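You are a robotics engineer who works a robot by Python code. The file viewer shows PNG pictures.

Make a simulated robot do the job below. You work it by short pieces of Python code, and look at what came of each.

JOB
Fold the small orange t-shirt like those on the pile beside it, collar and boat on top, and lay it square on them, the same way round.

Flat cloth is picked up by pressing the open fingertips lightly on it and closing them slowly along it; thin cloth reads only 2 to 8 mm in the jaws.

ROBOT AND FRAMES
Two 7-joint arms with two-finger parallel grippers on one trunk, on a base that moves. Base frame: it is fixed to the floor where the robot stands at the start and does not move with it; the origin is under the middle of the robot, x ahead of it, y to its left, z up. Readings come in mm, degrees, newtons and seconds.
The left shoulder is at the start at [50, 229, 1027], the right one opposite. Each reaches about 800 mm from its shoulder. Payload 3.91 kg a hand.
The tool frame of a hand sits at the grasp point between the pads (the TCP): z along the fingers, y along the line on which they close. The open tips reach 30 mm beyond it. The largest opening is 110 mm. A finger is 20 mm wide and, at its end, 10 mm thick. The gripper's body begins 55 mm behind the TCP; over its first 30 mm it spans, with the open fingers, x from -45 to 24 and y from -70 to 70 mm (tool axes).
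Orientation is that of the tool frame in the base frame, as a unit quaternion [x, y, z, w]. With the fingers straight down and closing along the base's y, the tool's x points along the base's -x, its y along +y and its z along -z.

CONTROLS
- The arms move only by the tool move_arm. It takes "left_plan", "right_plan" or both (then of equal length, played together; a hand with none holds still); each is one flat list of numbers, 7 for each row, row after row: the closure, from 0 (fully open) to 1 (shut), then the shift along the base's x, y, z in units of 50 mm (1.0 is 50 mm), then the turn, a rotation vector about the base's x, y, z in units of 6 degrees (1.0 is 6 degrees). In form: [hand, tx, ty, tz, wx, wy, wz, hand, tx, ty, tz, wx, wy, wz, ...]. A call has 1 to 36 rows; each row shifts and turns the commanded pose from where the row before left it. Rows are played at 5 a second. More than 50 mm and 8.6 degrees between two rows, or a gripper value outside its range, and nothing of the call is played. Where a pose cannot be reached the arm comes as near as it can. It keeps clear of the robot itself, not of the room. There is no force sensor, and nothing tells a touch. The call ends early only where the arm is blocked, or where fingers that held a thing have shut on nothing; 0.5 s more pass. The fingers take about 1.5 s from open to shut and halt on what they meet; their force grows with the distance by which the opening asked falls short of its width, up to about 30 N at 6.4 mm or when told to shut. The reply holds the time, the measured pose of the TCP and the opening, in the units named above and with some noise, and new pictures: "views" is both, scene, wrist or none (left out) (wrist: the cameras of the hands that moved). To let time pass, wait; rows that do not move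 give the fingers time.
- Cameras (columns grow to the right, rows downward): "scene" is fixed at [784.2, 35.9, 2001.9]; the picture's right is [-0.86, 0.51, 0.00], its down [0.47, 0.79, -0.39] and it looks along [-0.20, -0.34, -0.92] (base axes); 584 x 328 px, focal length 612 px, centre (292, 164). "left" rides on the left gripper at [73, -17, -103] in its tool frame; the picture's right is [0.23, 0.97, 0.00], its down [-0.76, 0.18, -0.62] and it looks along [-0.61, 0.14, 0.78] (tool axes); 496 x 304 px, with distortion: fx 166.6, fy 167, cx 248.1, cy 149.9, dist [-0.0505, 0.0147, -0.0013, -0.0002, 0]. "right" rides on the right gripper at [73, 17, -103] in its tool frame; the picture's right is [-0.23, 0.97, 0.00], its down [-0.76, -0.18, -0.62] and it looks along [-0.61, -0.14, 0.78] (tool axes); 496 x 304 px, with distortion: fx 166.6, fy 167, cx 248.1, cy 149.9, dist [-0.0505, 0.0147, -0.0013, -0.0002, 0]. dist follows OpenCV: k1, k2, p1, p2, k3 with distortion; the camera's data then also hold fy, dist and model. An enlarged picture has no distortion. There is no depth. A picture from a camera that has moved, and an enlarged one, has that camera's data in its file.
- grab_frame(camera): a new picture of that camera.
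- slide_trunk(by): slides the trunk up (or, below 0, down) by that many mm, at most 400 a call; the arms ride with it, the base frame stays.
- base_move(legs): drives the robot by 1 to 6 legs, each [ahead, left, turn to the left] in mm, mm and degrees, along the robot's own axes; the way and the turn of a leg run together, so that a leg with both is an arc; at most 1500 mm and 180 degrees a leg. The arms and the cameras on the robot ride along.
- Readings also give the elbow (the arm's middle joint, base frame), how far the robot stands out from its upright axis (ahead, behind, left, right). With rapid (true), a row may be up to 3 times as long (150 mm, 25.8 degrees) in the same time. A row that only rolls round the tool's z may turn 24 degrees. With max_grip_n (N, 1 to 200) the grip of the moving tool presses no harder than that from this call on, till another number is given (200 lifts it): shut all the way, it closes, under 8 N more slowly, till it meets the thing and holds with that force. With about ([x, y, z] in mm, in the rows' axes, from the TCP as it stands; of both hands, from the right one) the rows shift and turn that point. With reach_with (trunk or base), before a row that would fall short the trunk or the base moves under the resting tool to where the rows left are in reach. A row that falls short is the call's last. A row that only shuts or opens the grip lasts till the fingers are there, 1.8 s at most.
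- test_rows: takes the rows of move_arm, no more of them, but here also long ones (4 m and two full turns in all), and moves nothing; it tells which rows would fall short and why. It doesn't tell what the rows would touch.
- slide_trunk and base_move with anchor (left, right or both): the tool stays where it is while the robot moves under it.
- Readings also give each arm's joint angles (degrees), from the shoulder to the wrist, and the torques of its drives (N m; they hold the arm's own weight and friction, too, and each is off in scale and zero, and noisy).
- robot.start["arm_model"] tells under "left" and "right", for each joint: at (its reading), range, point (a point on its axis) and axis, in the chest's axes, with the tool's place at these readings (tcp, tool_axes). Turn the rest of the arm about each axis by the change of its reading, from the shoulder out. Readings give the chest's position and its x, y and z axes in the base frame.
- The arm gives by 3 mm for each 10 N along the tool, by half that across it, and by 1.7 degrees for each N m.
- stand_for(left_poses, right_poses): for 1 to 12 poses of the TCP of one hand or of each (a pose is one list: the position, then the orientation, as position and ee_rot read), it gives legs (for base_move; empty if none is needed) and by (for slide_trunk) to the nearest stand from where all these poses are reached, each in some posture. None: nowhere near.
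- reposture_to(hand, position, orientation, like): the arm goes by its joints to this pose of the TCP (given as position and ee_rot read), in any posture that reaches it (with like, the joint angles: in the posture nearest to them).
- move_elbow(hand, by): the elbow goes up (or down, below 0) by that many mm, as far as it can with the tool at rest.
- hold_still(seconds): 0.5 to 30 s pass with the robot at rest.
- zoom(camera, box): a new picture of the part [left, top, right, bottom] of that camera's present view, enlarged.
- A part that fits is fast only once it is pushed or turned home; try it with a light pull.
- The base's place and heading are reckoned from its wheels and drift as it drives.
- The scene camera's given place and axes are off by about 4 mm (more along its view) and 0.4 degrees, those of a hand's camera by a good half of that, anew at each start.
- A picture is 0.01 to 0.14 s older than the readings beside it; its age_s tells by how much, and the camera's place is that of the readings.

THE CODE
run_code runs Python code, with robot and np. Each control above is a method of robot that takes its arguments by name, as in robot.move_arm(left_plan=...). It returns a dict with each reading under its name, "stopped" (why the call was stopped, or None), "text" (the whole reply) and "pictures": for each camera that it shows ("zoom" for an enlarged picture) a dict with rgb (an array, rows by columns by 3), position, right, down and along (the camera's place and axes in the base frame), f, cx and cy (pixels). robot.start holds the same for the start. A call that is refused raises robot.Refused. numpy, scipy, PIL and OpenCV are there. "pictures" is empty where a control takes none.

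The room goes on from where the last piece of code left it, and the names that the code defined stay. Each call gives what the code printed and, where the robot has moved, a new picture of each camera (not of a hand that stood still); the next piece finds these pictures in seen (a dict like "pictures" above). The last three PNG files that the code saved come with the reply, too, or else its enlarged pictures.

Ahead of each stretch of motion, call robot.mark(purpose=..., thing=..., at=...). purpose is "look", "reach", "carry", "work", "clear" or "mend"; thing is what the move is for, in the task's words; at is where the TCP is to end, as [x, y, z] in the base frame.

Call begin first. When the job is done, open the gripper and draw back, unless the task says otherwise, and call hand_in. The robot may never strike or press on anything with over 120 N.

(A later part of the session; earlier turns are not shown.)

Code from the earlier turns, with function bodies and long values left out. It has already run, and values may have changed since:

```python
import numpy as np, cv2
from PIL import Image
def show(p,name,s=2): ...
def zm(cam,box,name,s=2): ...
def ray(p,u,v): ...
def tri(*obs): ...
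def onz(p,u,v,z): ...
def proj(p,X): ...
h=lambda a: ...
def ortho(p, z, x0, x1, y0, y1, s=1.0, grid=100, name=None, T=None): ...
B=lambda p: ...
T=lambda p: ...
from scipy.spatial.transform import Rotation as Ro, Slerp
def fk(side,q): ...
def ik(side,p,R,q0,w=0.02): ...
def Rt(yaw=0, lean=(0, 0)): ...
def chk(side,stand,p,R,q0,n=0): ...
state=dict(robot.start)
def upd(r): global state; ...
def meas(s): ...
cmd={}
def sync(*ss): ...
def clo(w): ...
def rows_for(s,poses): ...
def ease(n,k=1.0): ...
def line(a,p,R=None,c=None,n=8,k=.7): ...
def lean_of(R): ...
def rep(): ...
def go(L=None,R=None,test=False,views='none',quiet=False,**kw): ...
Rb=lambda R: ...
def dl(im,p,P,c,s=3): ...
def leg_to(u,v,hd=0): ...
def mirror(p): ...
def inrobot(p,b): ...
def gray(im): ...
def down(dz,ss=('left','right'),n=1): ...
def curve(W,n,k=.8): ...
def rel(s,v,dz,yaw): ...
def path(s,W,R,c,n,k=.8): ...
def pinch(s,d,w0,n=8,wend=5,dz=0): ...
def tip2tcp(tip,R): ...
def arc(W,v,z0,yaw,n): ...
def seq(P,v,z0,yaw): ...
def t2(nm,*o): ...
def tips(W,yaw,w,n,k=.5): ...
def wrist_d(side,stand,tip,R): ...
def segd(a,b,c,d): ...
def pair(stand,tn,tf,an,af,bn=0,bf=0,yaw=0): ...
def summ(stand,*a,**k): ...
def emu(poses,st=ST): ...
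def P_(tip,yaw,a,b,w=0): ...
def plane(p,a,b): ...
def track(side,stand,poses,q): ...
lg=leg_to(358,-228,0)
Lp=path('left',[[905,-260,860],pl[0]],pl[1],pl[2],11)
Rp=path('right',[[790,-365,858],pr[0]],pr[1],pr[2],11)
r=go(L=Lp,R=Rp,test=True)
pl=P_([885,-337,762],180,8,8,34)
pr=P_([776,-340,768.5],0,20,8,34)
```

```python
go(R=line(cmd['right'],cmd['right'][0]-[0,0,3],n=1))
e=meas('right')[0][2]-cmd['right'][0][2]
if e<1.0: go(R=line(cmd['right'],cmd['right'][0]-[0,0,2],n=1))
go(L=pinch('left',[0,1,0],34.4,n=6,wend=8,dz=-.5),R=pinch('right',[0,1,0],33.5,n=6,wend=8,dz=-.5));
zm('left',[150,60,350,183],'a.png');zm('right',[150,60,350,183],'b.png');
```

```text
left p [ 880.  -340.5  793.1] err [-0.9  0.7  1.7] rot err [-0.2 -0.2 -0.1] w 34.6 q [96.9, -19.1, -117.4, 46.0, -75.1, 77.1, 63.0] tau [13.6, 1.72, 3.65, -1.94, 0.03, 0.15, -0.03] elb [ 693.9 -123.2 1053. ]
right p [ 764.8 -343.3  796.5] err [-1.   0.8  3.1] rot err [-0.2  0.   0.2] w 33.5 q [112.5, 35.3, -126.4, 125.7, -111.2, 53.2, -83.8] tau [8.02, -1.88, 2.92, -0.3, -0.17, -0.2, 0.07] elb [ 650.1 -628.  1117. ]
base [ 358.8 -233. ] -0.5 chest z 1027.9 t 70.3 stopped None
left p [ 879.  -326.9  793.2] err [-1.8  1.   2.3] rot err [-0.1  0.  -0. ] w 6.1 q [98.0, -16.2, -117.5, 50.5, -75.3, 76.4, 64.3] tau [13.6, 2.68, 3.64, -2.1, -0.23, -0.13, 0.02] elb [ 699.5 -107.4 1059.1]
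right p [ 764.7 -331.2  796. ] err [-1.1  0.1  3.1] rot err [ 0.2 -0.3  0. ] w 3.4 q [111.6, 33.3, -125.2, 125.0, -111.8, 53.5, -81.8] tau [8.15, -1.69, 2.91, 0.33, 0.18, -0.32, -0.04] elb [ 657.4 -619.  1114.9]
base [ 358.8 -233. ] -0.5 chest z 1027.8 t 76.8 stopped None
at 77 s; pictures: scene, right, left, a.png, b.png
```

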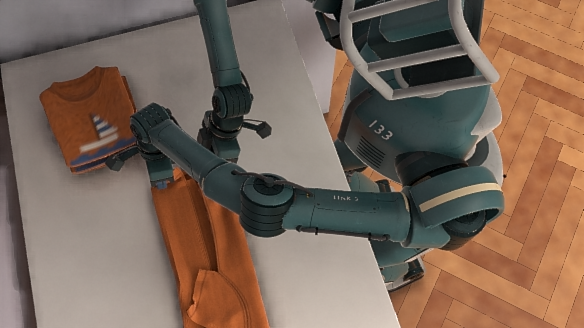

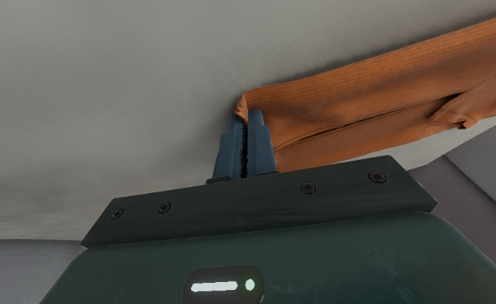

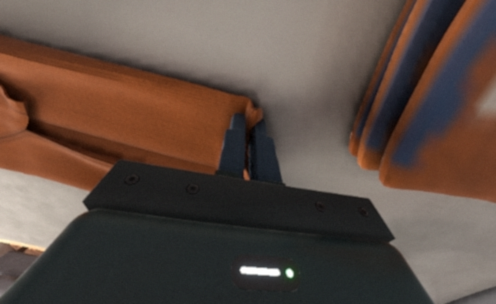

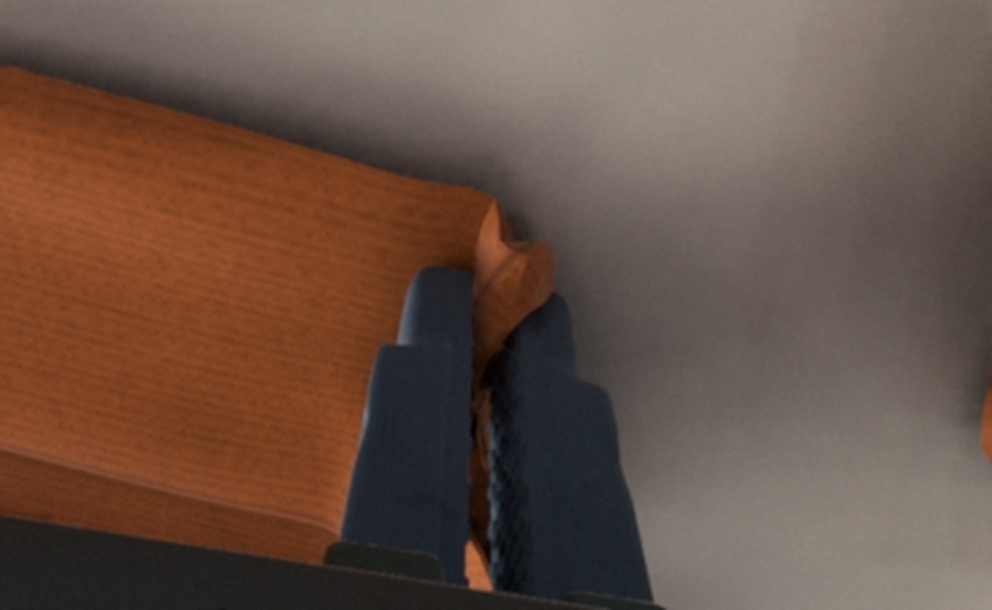

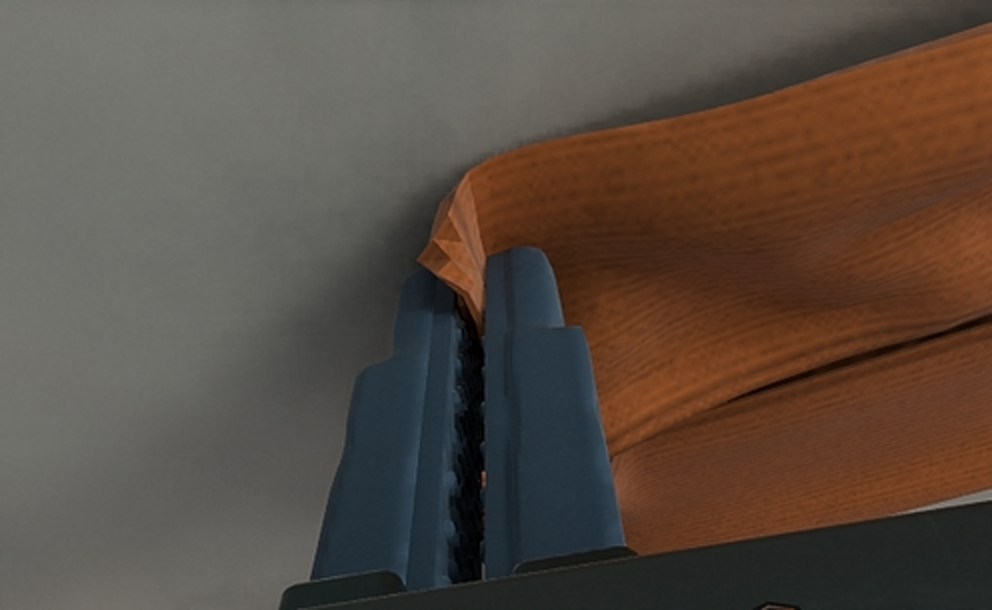

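```python
def tipof(s): return cmd[s][0]+30*cmd[s][1][:,2]
tl=tipof('left');tr=tipof('right');print(tl,tr)
def both(W,n,k=.7):
    # W rows: v shift, height, lean b ; relative to the tips at the pinch
    W=np.array(W,float);P=curve(np.c_[W[:,0]*0,W],n,k)
    return ([P_(tl+[0,p[1],p[2]],180,8,p[3]) for p in P],[P_(tr+[0,p[1],p[2]],0,20,p[3]) for p in P])
Lp,Rp=both([[0,0,8],[3,40,6],[8,90,3]],7)
robot.mark(purpose='work',thing='t-shirt, fold the hem up to the collar',at=list(B([880,-115,825])))
go(L=Lp,R=Rp)
zm('left',[60,0,400,208],'a.png');zm('right',[130,0,470,208],'b.png');zS=zm('scene',[100,110,330,328],'c.png')
```

```text
[ 885.  -323.8  761.5] [ 776.  -327.2  765. ]
left p [ 879.3 -317.   881.6] err [-1.5  0.4  0.4] rot err [ 0.   0.1 -0.1] w 4.9 q [107.3, -9.1, -110.6, 58.2, -71.4, 79.6, 63.7] tau [15.57, 2.89, 5.18, -2.63, -0.19, -0.12, 0.09] elb [ 699.9  -72.1 1110.9]
right p [ 765.  -320.5  883.7] err [-0.8  0.2  0.5] rot err [0.2 0.1 0.1] w 3.2 q [123.2, 30.6, -118.0, 123.4, -91.9, 62.9, -89.7] tau [10.3, -0.4, 4.33, -1.18, -0.34, -0.1, 0.03] elb [ 639.5 -604.6 1170. ]
base [ 358.8 -232.9] -0.5 chest z 1027.2 t 78.7 stopped None
at 79 s; pictures: scene, right, left, a.png, b.png, c.png
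```

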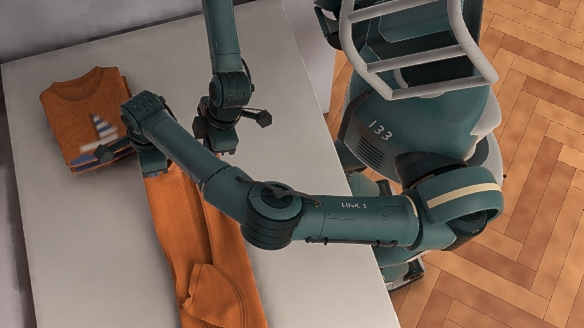

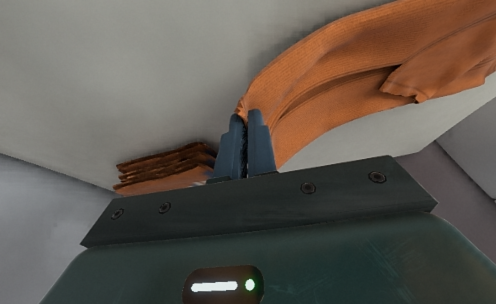

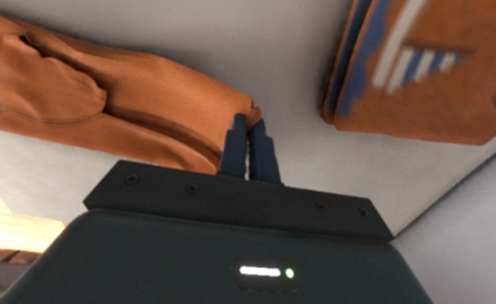

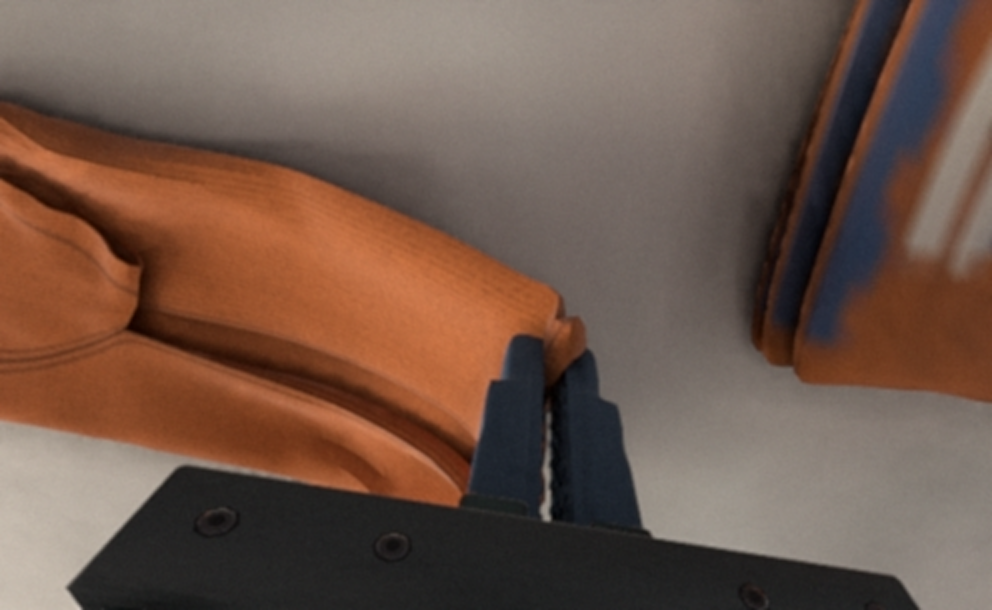

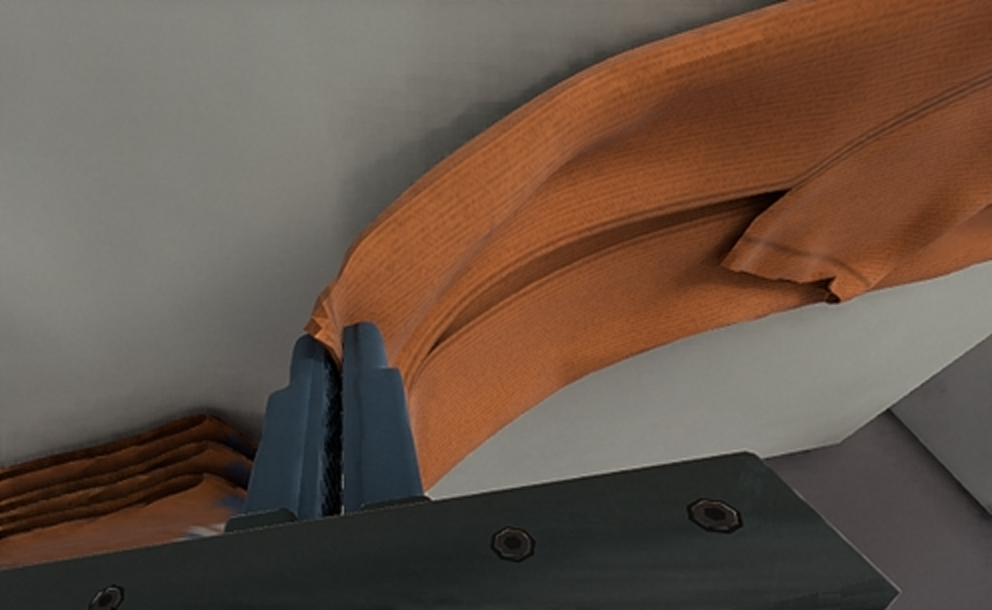

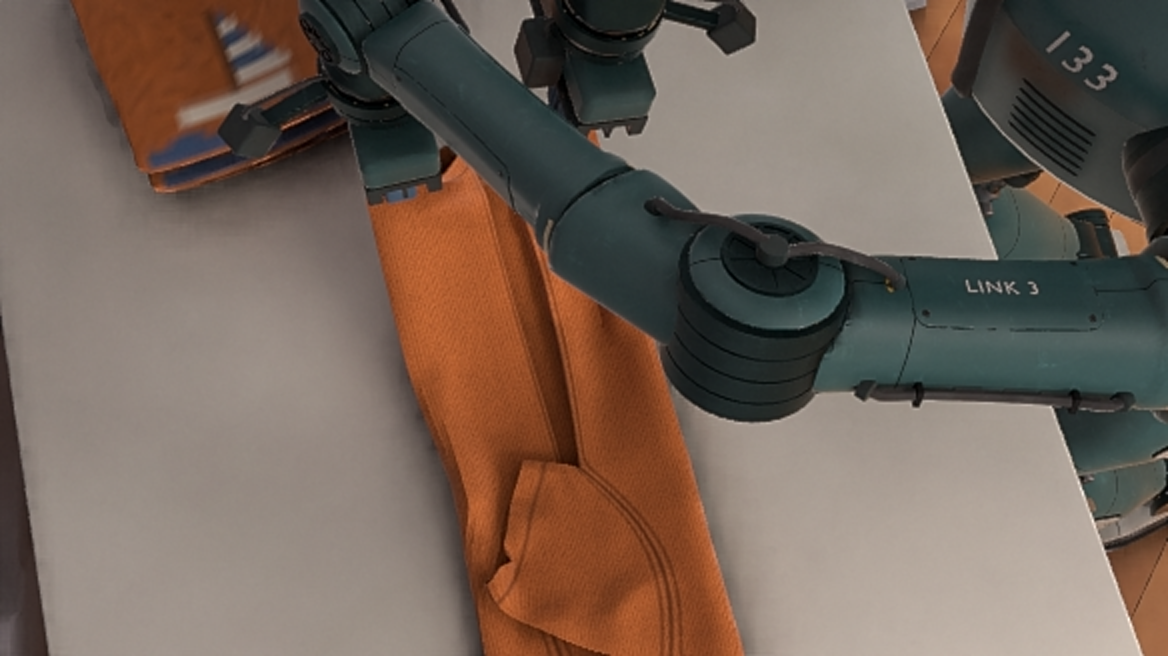

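```python
Lp,Rp=both([[8,90,3],[8,160,0],[16,212,0],[50,210,-2],[100,170,-5]],13,.6)
L2p,R2p=both([[100,170,-5],[180,115,-8],[240,32,-8]],8)
go(L=Lp+L2p,R=Rp+R2p,test=True)
r=go(L=Lp,R=Rp,test=True)
if 'every row' in r['text']:
    go(L=Lp,R=Rp)
    zm('left',[0,0,340,208],'a.png');zm('right',[156,0,496,208],'b.png');zS=zm('scene',[100,110,330,328],'c.png')
```

```text
every row is in reach
every row is in reach
left p [ 880.3 -220.4  961.8] err [-0.5  0.8  0.7] rot err [ 0.2 -0.1  0.1] w 4.9 q [114.7, 13.2, -104.3, 76.6, -69.4, 79.8, 61.0] tau [14.94, 1.75, 6.23, -2.46, -0.06, -0.15, -0.01] elb [ 689.4   47.6 1151. ]
right p [ 765.  -224.5  963.5] err [-0.7  0.2  0.4] rot err [ 0.1 -0.2  0.2] w 3.2 q [130.1, 9.3, -108.7, 104.9, -74.1, 75.4, -91.8] tau [10.57, 2.18, 4.22, -2.69, -0.27, 0.05, -0.03] elb [ 644.9 -493.4 1220.9]
base [ 358.8 -232.9] -0.5 chest z 1027.3 t 82.2 stopped None
at 82 s; pictures: scene, right, left, a.png, b.png, c.png
```

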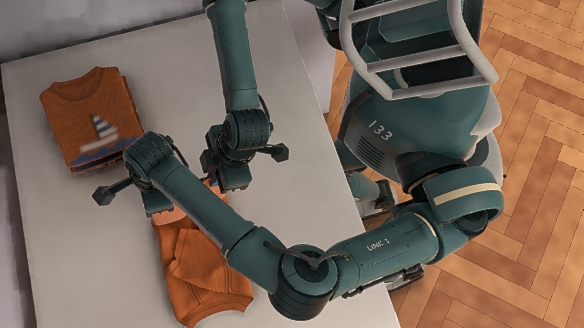

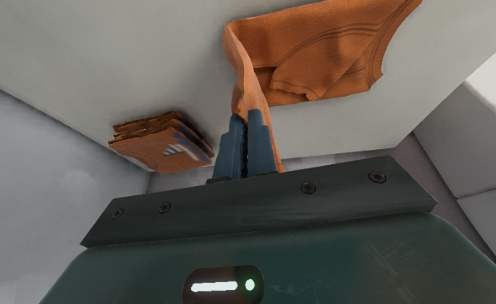

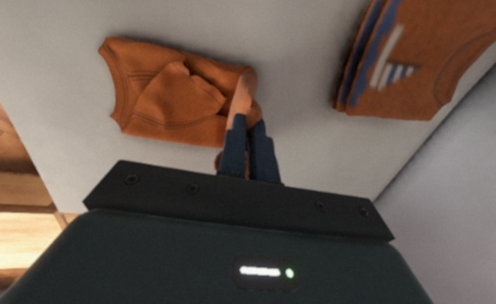

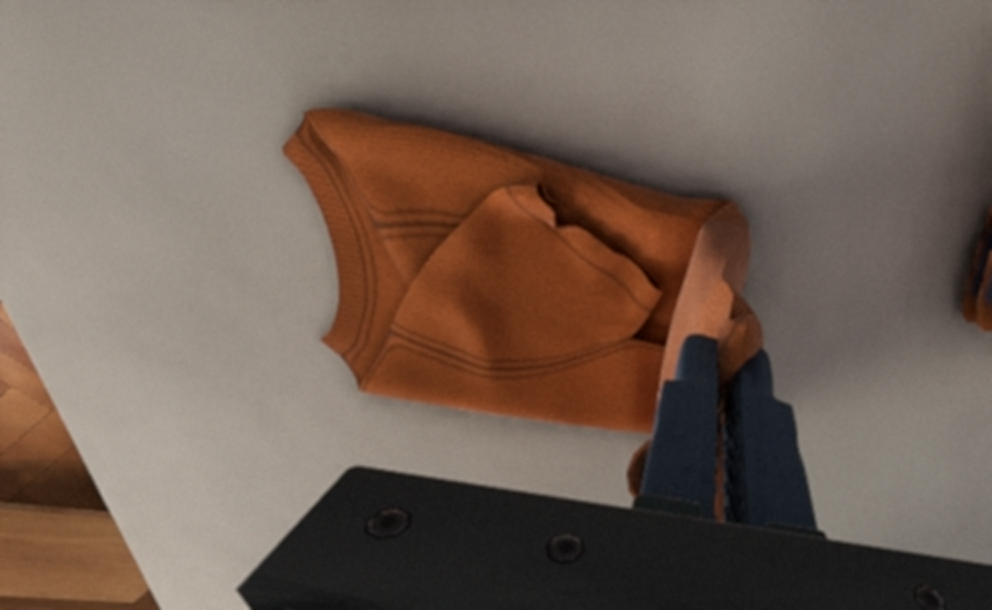

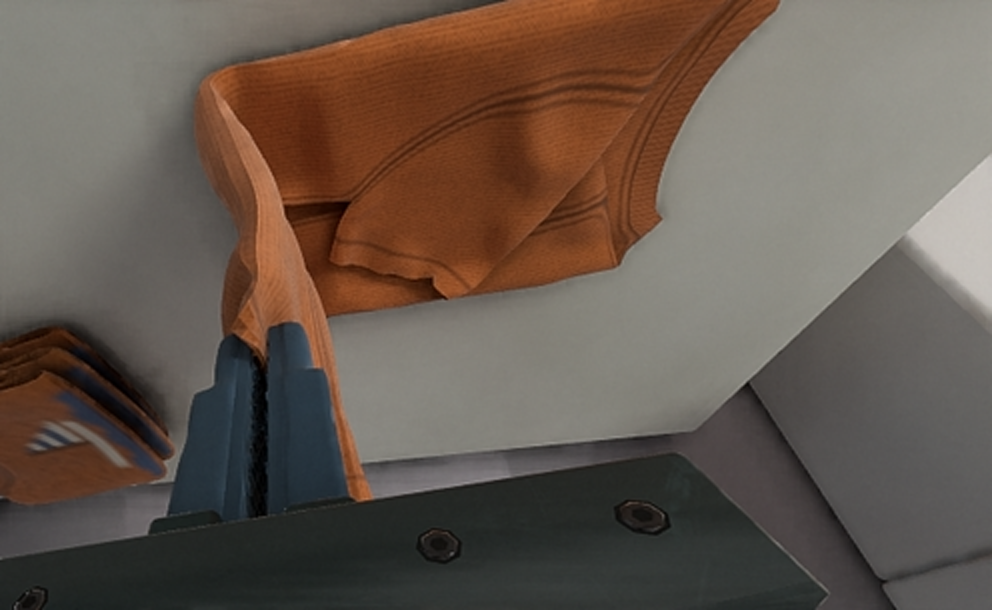

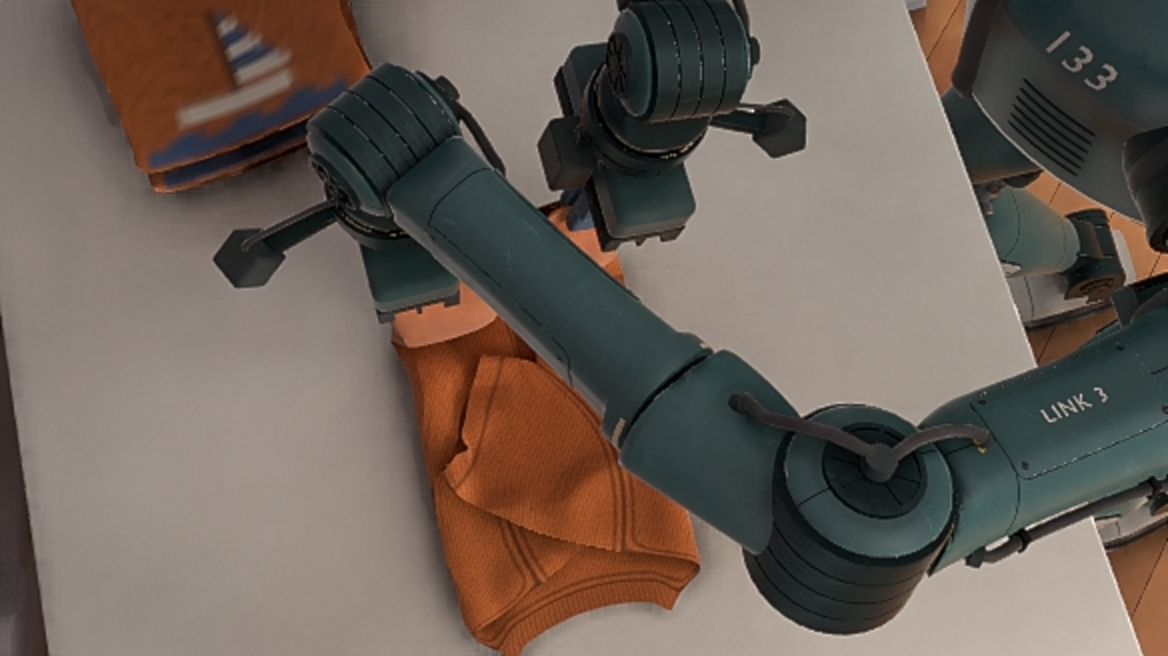

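```python
a=ortho(seen['left'],764,700,950,-300,20,2,grid=50,T=B);b=ortho(seen['right'],768,700,950,-300,20,2,grid=50,T=B);c=ortho(zS,768,700,950,-300,20,2,grid=50,T=B)
Image.fromarray(np.vstack([np.hstack([a,b]),np.hstack([c,c*0])])).save('c.png')
print(tipof('left'),tipof('right'))
```

```text
[ 885.  -223.8  931.5] [ 776.  -227.2  935. ]
at 82 s; pictures: c.png
```

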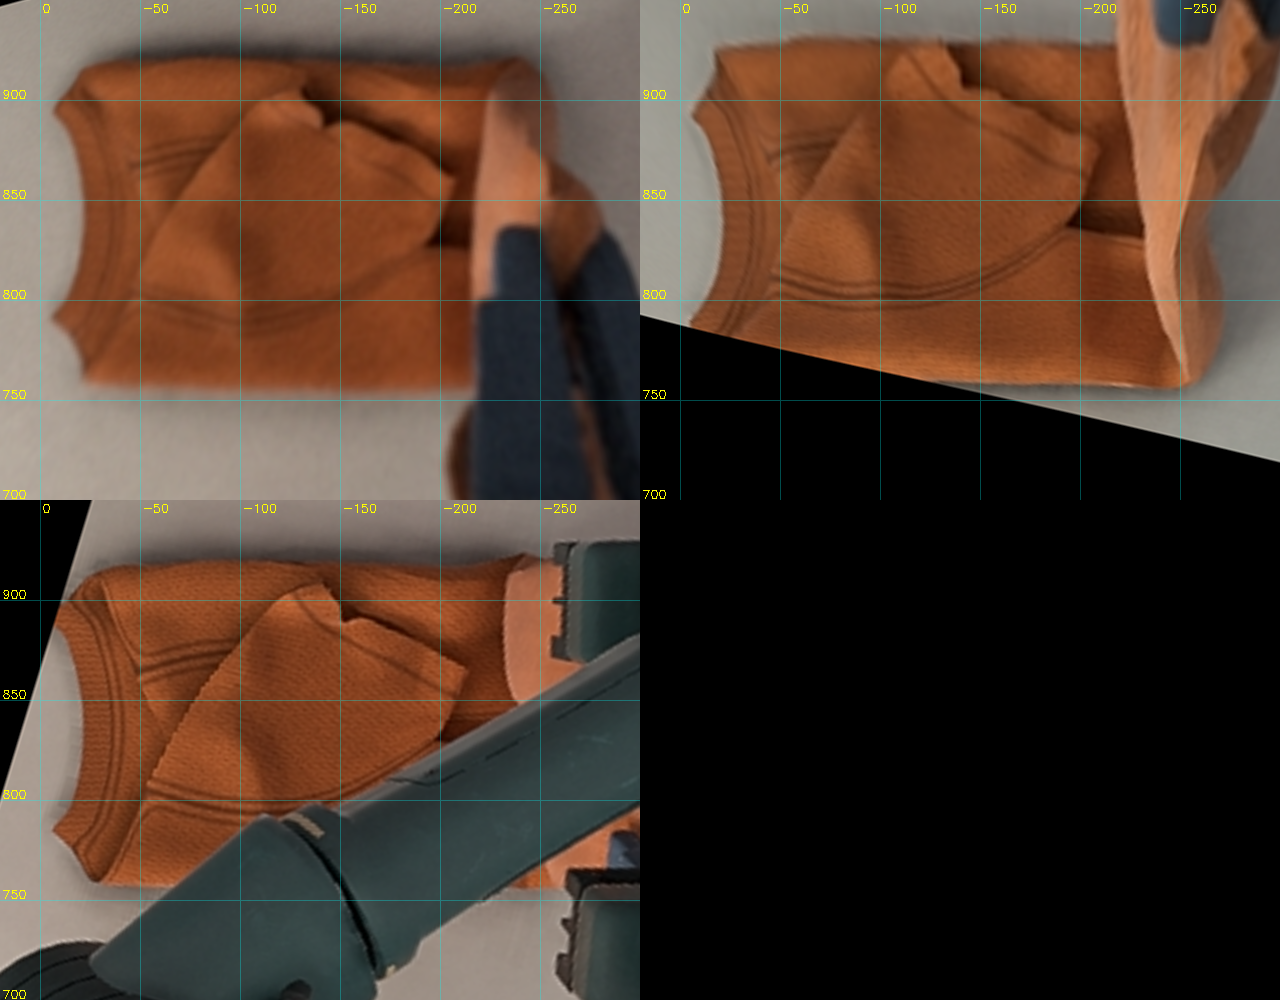

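```python
def both2(W,n,k=.7):
    P=curve(np.array(W,float),n,k)
    return ([P_(tl+p[:3],180,8,p[3]) for p in P],[P_(tr+p[:3],0,20,p[3]) for p in P])
for bend in(-12,-6,0,5):
    Lp,Rp=both2([[0,100,170,-5],[5,165,148,-5],[10,232,95,(bend-5)/2],[11,270,27,bend]],14)
    r=go(L=Lp,R=Rp,test=True)
    if 'every row' in r['text']:break
print(bend)
if 'every row' in r['text']:
    go(L=Lp,R=Rp)
    zm('left',[100,0,440,208],'a.png');zm('right',[0,0,340,208],'b.png');zS=zm('scene',[100,110,330,328],'c.png')
```

```text
right hand would fall short: row 13, 14 (row 13: joint 2 at its end (1 is at the shoulder); short by 10.0 mm and 0.0 degrees; no clear posture reaches the last pose from here; it does with the base 71.0 mm ahead and 71.0 to the left; it does with the tool turned by [13.0, 8.0, 1.0] degrees about the base axes; with reach_with the robot looks for a place from which the rows are in reach)
every row is in reach
-6
left p [891.7 -49.3 818. ] err [-0.2  1.3 -0. ] rot err [ 0.1 -0.1  0.1] w 4.9 q [104.0, 38.7, -114.1, 90.7, -81.5, 65.1, 49.7] tau [14.69, 0.87, 6.63, -0.77, -0.17, -0.34, 0.07] elb [ 658.2  175.  1080.1]
right p [776.8 -53.6 820.7] err [0.  0.6 0.7] rot err [ 0.2  0.  -0.2] w 3.2 q [102.0, -23.3, -108.1, 69.0, -91.4, 79.2, -87.7] tau [11.41, 1.75, 4.58, -0.95, -0.24, -0.02, 0.03] elb [ 678.8 -322.4 1078.1]
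base [ 358.8 -233. ] -0.5 chest z 1026.5 t 85.7 stopped None
at 86 s; pictures: scene, right, left, a.png, b.png, c.png
```

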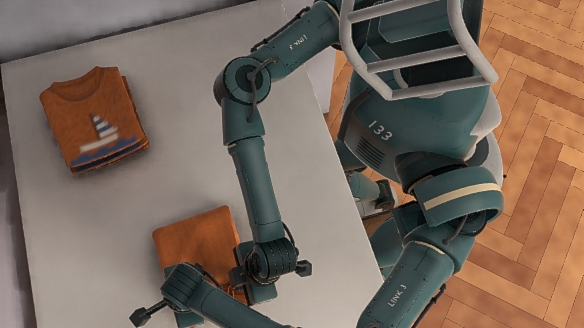

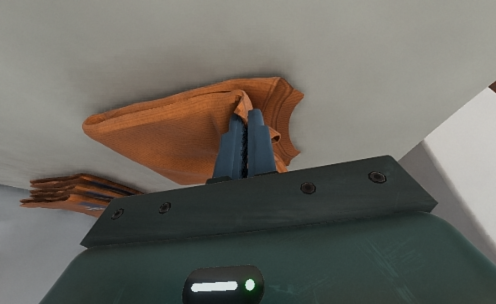

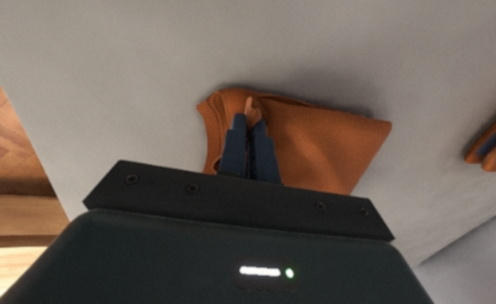

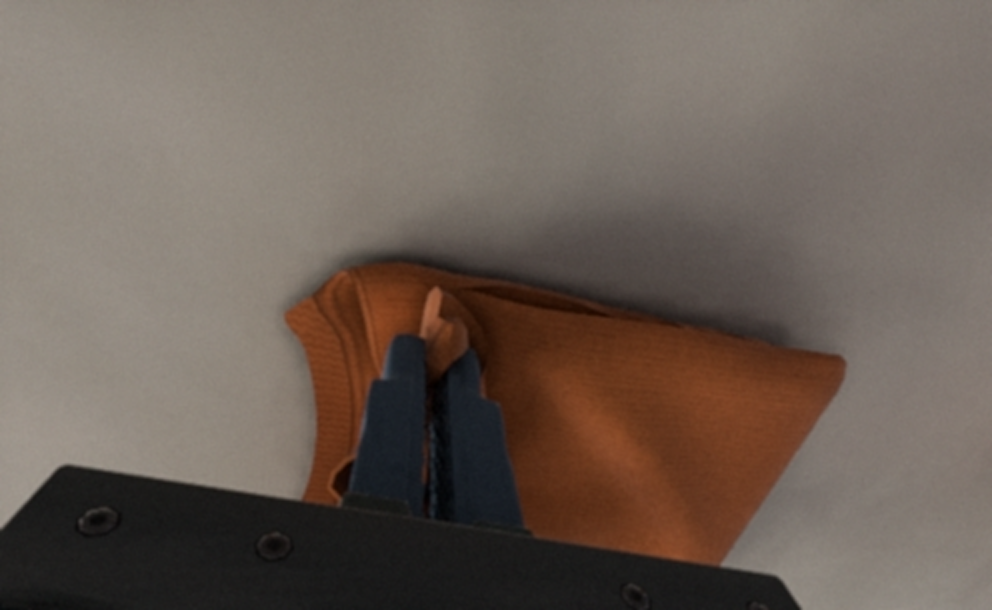

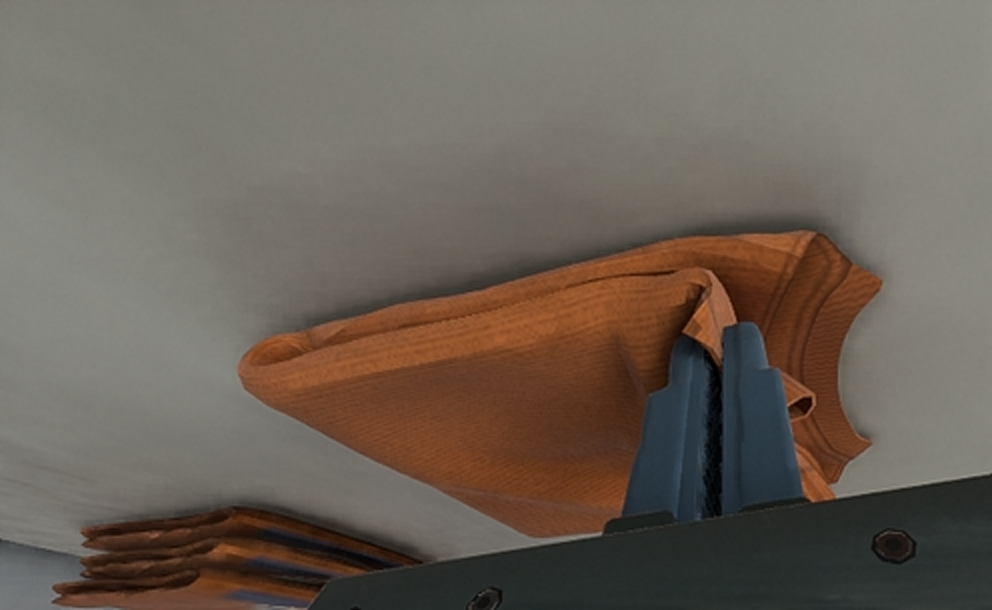

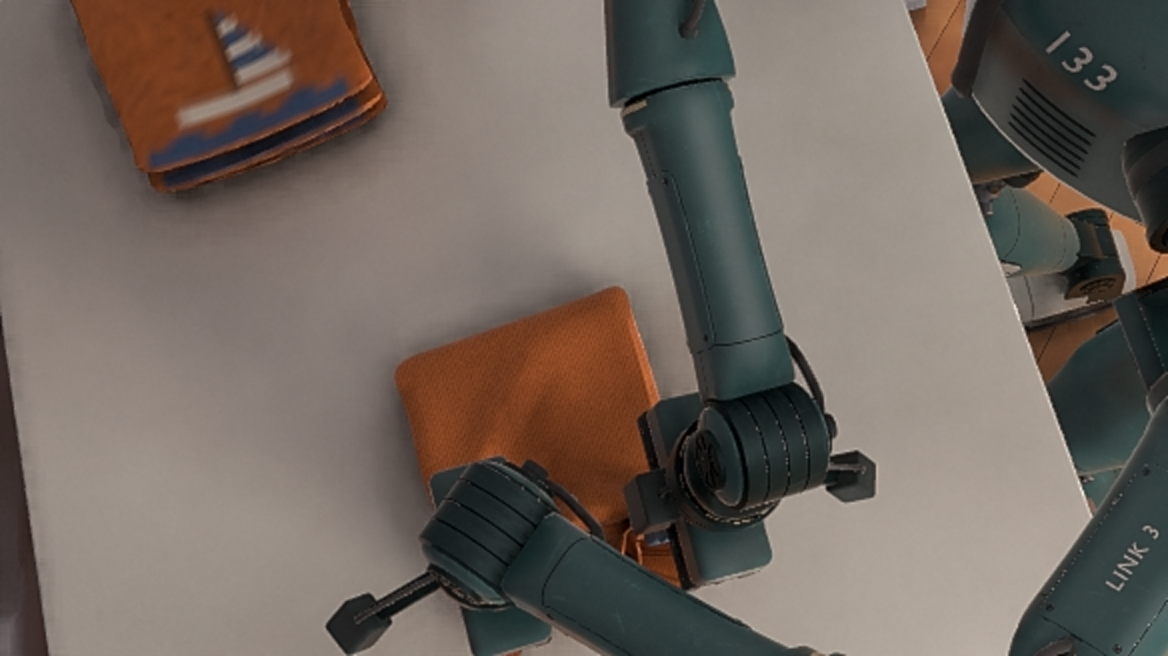

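```python
a=ortho(seen['left'],764,700,950,-300,20,2,grid=50,T=B);b=ortho(seen['right'],768,700,950,-300,20,2,grid=50,T=B);c=ortho(zS,778,700,950,-300,20,2,grid=50,T=B)
Image.fromarray(np.vstack([np.hstack([a,b]),np.hstack([c,c*0])])).save('c.png')
print(tipof('left'),tipof('right'))
```

```text
[896.  -53.8 788.5] [787.  -57.2 792. ]
at 86 s; pictures: c.png
```

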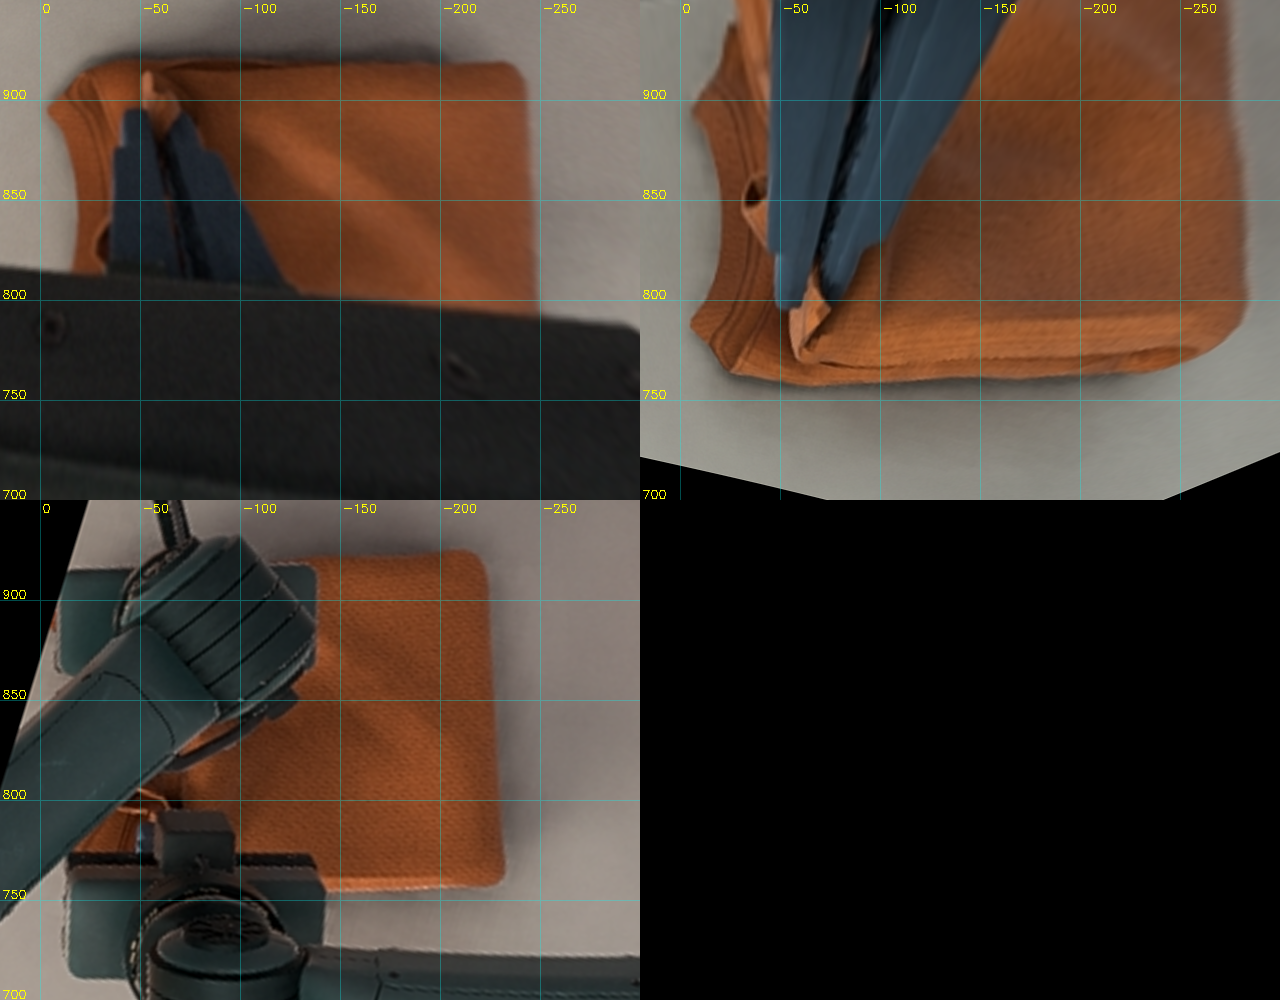

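```python
t0l=tipof('left');t0r=tipof('right')
S=[[0,-1,-4,0],[0,-2,-2,0],[6,-2,0,14],[11,-2,3,24],[19,-2,6,24],[29,-2,10,24],[38,0,13,24],[44,8,15,24],[46,26,14,26],[42,50,11,30],[34,72,8,34]]
Lp=[P_(t0l+[0,dv,dz],180,8,b,w) for dv,dz,b,w in S]
Rp=[P_(t0r+[0,dv+min(7,4*(i+1)),dz],0,20,b+min(2,i+1),w) for i,(dv,dz,b,w) in enumerate(S)]
r=go(L=Lp,R=Rp,test=True)
if 'every row' in r['text']:
    robot.mark(purpose='clear',thing='t-shirt, hem',at=list(B(Lp[-1][0])))
    go(L=Lp,R=Rp)
    zLa=zm('left',[156,0,496,208],'a.png');zRa=zm('right',[0,0,340,208],'b.png');zS=zm('scene',[130,190,300,328],'c.png')
```

```text
every row is in reach
left p [891.5 -23.3 889.8] err [-0.4  0.6 -0.1] rot err [-0.1 -0.1 -0. ] w 33.8 q [113.9, 35.1, -116.2, 89.5, -81.6, 79.8, 50.6] tau [13.83, -0.67, 6.2, -1.61, -0.22, -0.04, 0.06] elb [ 654.8  159.6 1127.2]
right p [776.  -20.2 892.1] err [-0.8  1.2  0.4] rot err [-0.3  0.2 -0.3] w 34.0 q [106.3, -17.8, -98.8, 73.6, -91.6, 72.0, -86.7] tau [11.0, 1.85, 5.18, -1.46, -0.34, -0.24, -0.02] elb [ 683.9 -349.1 1106. ]
base [ 358.8 -233. ] -0.5 chest z 1027.9 t 88.9 stopped None
at 89 s; pictures: scene, right, left, a.png, b.png, c.png
```

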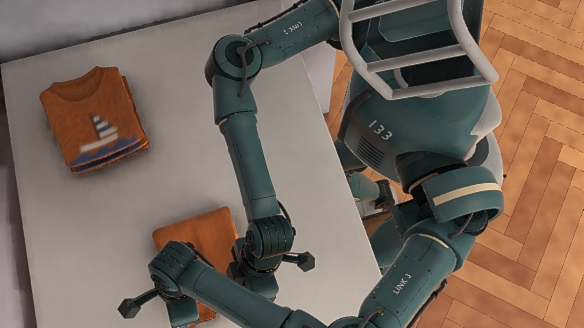

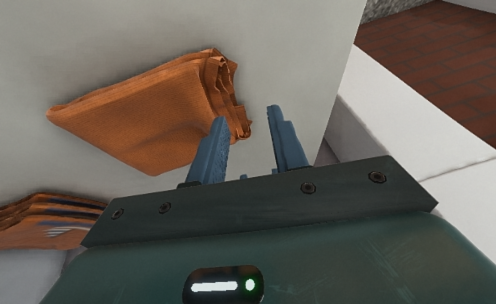

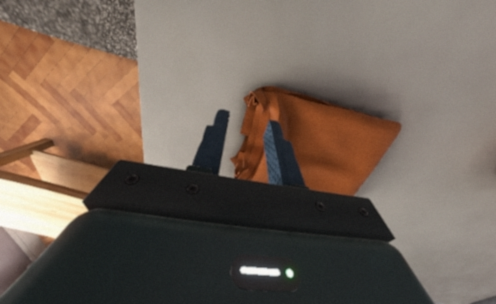

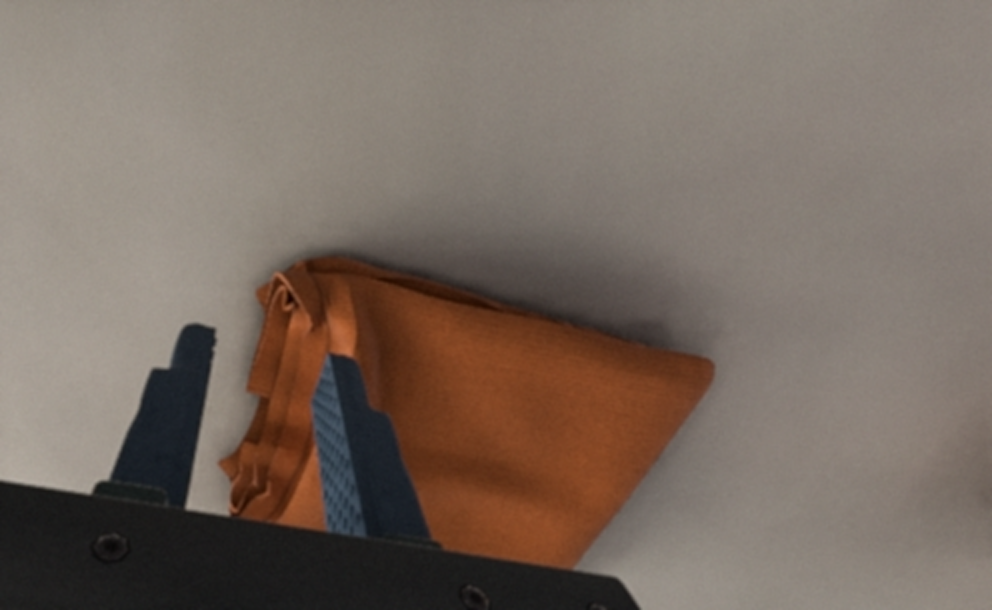

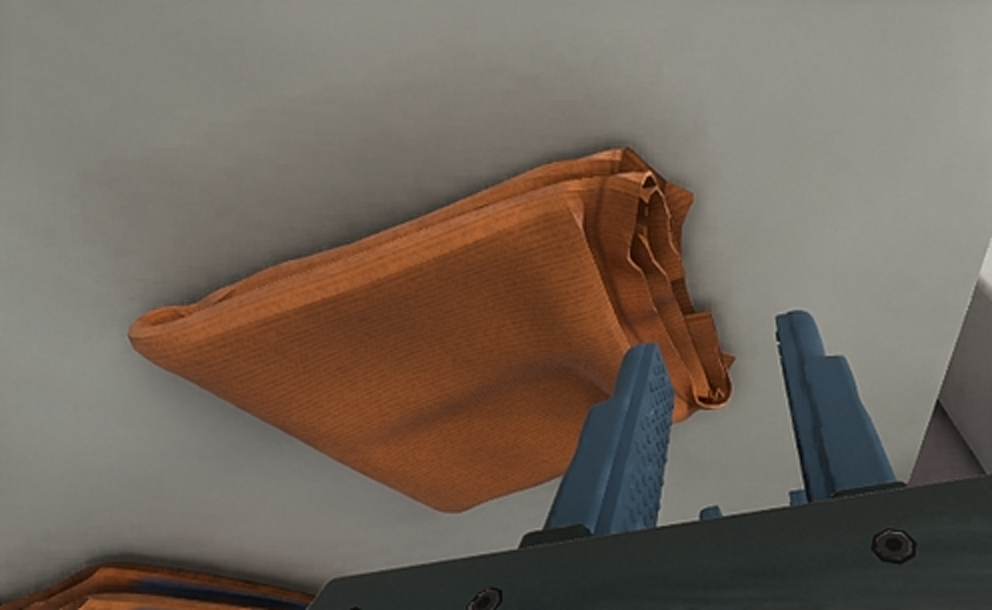

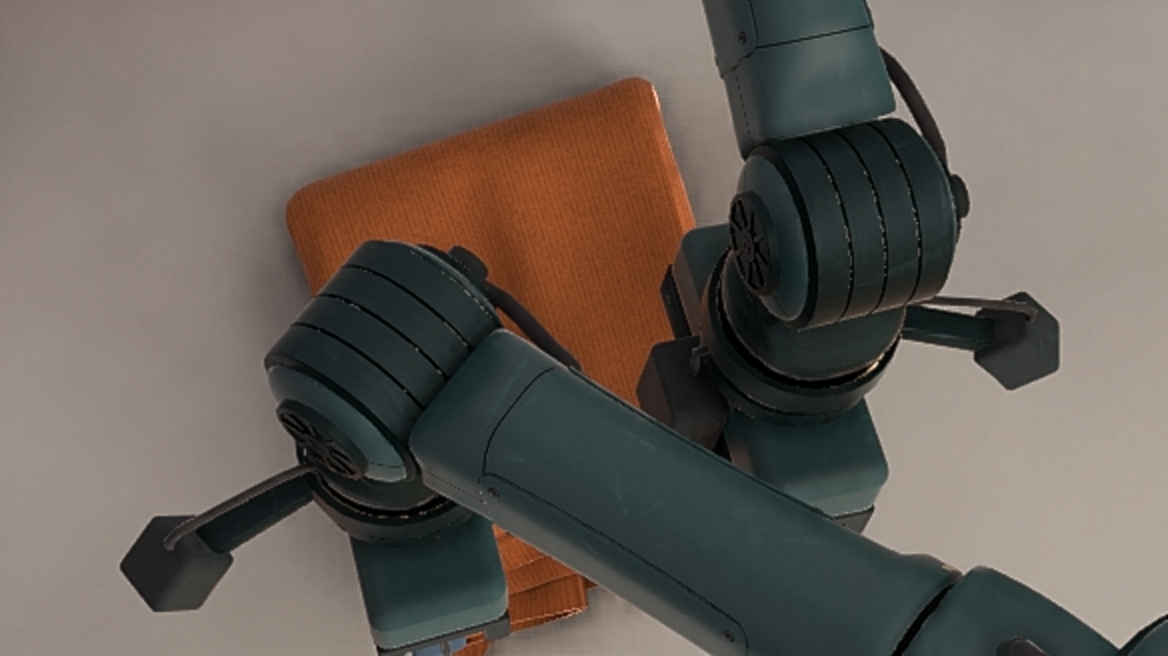

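```python
def Rc(yaw,a,b,psi=0):
    return Ro.from_euler('z',psi,degrees=True).as_matrix()@Ro.from_euler('x',b,degrees=True).as_matrix()@Ro.from_euler('y',-a,degrees=True).as_matrix()@Rt(yaw)
def Q_(tip,a,b,psi=0,w=0,yaw=-180):
    R=Rc(yaw,a,b,psi);return [tip2tcp(tip,R),R,clo(w)]
n=26;t=ease(n,.3)
P=curve([tipof('right'),[790,-90,880],[825,-180,865],[842,-211,825]],n,.6)
Rp=[Q_(p,20-3*x,10+4*x,0,34+6*x,yaw=-180*x) for p,x in zip(P,t)]
Lp=path('left',[[880,60,915],[820,140,940]],Rt(180),clo(60),12)
Lp+=[Lp[-1]]*(n-12)
ext=[Q_([842,-211,770],17,14),Q_([860,-260,900],17,0),Q_([900,-400,1040],17,0),Q_([1008,-635,1020],17,0,8.5),Q_([992,-525,950],17,-20,8.5),Q_([977,-425,845],17,-45,8.5)]
go(L=Lp+[Lp[-1]]*6,R=Rp+ext,test=True)
r=go(L=Lp,R=Rp,test=True)
if 'every row' in r['text']:
    robot.mark(purpose='reach',thing='folded t-shirt, middle of the fold edge',at=list(B(Rp[-1][0]-[0,0,55])))
    go(L=Lp,R=Rp);print(state['stands out'])
    zS=zm('scene',[130,190,300,328],'c.png');Ra=robot.grab_frame(camera='right')['pictures']['right']
    a=ortho(Ra,776,700,950,-300,20,2,grid=50,T=B);c=ortho(zS,776,700,950,-300,20,2,grid=50,T=B)
    Image.fromarray(np.hstack([a,c])).save('a.png')
```

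```text
every row is in reach
every row is in reach
left p [819.8 141.  939.6] err [-0.2  1.  -0.4] rot err [ 0.  -0.3 -0.2] w 60.3 q [123.5, 63.1, -115.8, 93.7, -75.4, 93.4, 28.0] tau [11.01, -3.73, 6.6, -1.03, 0.04, 0.0, -0.01] elb [ 545.5  264.6 1106. ]
right p [ 832.2 -217.2  852.8] err [-1.   0.8 -0. ] rot err [ 0.  -0.1 -0.1] w 40.1 q [99.8, 19.6, -101.0, 100.3, -97.8, 64.7, 85.6] tau [12.69, 0.1, 6.03, -0.85, -0.19, -0.33, -0.07] elb [ 698.8 -548.1 1074. ]
base [ 358.8 -232.9] -0.5 chest z 1026.7 t 94.6 stopped None
[560.0, 300.0, 560.0, 370.0]
at 95 s; pictures: scene, right, left, c.png, a.png
```

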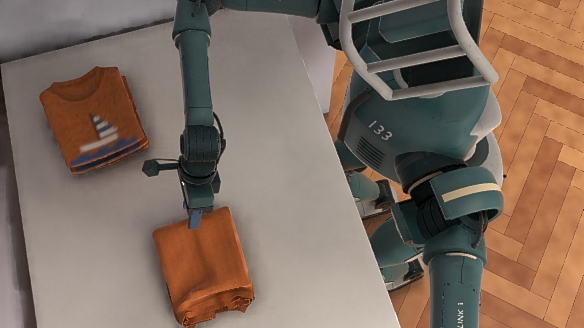

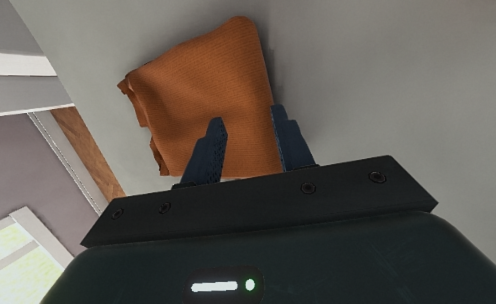

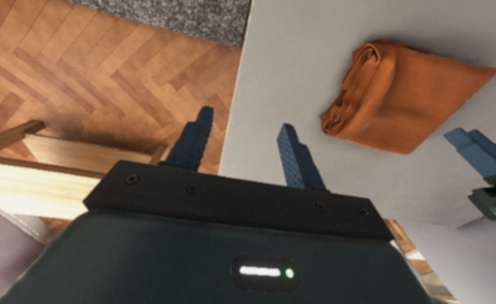

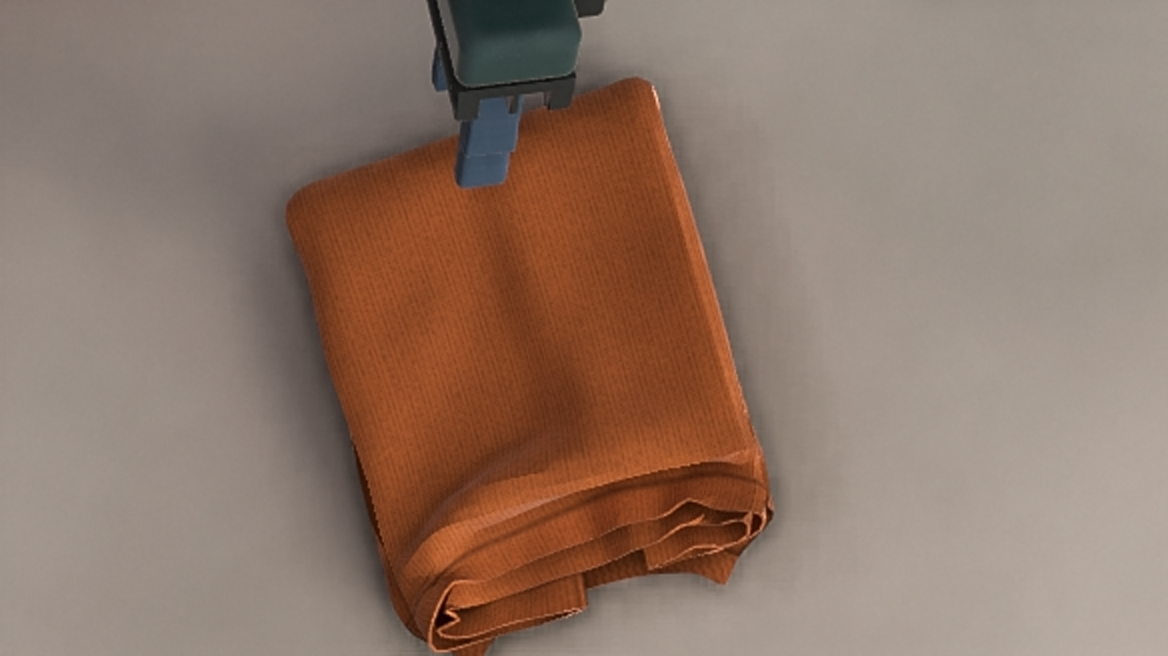

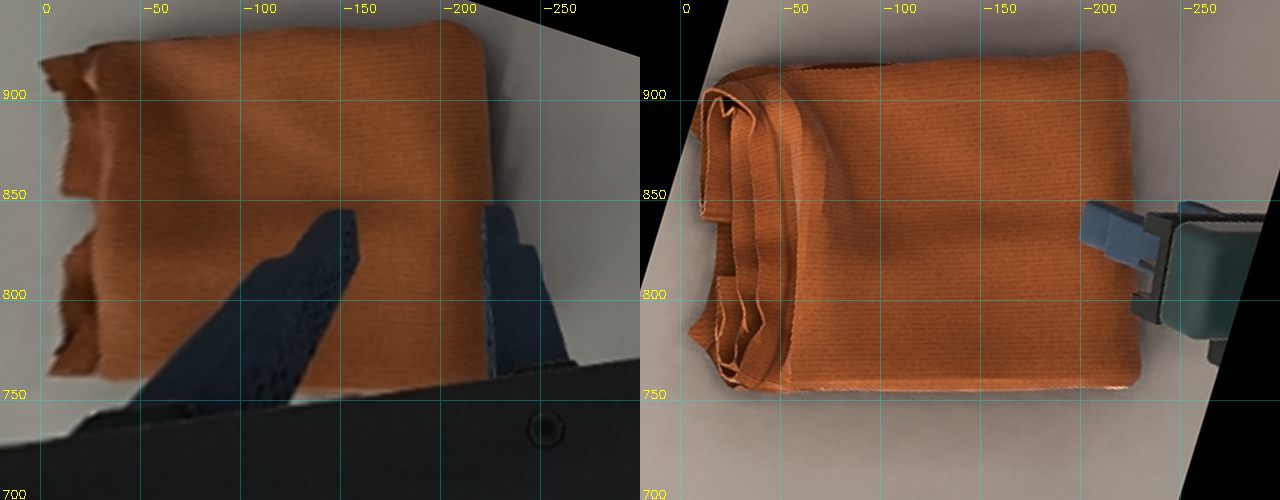

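```python
q=Q_([845,-209,769.5],17,14,0,40)
go(R=line(cmd['right'],q[0],q[1],q[2],n=6))
zm('right',[130,30,370,180],'b.png');
```

```text
left p [819.5 140.8 940. ] err [-0.5  0.8  0. ] rot err [ 0.  -0.3 -0.2] w 60.3 q [123.5, 63.1, -115.8, 93.7, -75.4, 93.4, 28.0] tau [10.58, -3.73, 6.54, -0.9, 0.01, -0.09, 0.03] elb [ 545.5  264.6 1106. ]
right p [ 835.3 -214.6  800.1] err [-0.9  1.4  2.8] rot err [-0.  -0.2  0.1] w 40.0 q [94.3, 18.3, -104.3, 98.5, -104.2, 60.6, 87.0] tau [10.86, -1.3, 4.19, -0.09, -0.1, -0.28, 0.03] elb [ 704.3 -541.6 1043.9]
base [ 355.8 -233.9] -0.4 chest z 1026.8 t 96.1 stopped None
at 96 s; pictures: scene, right, b.png
```

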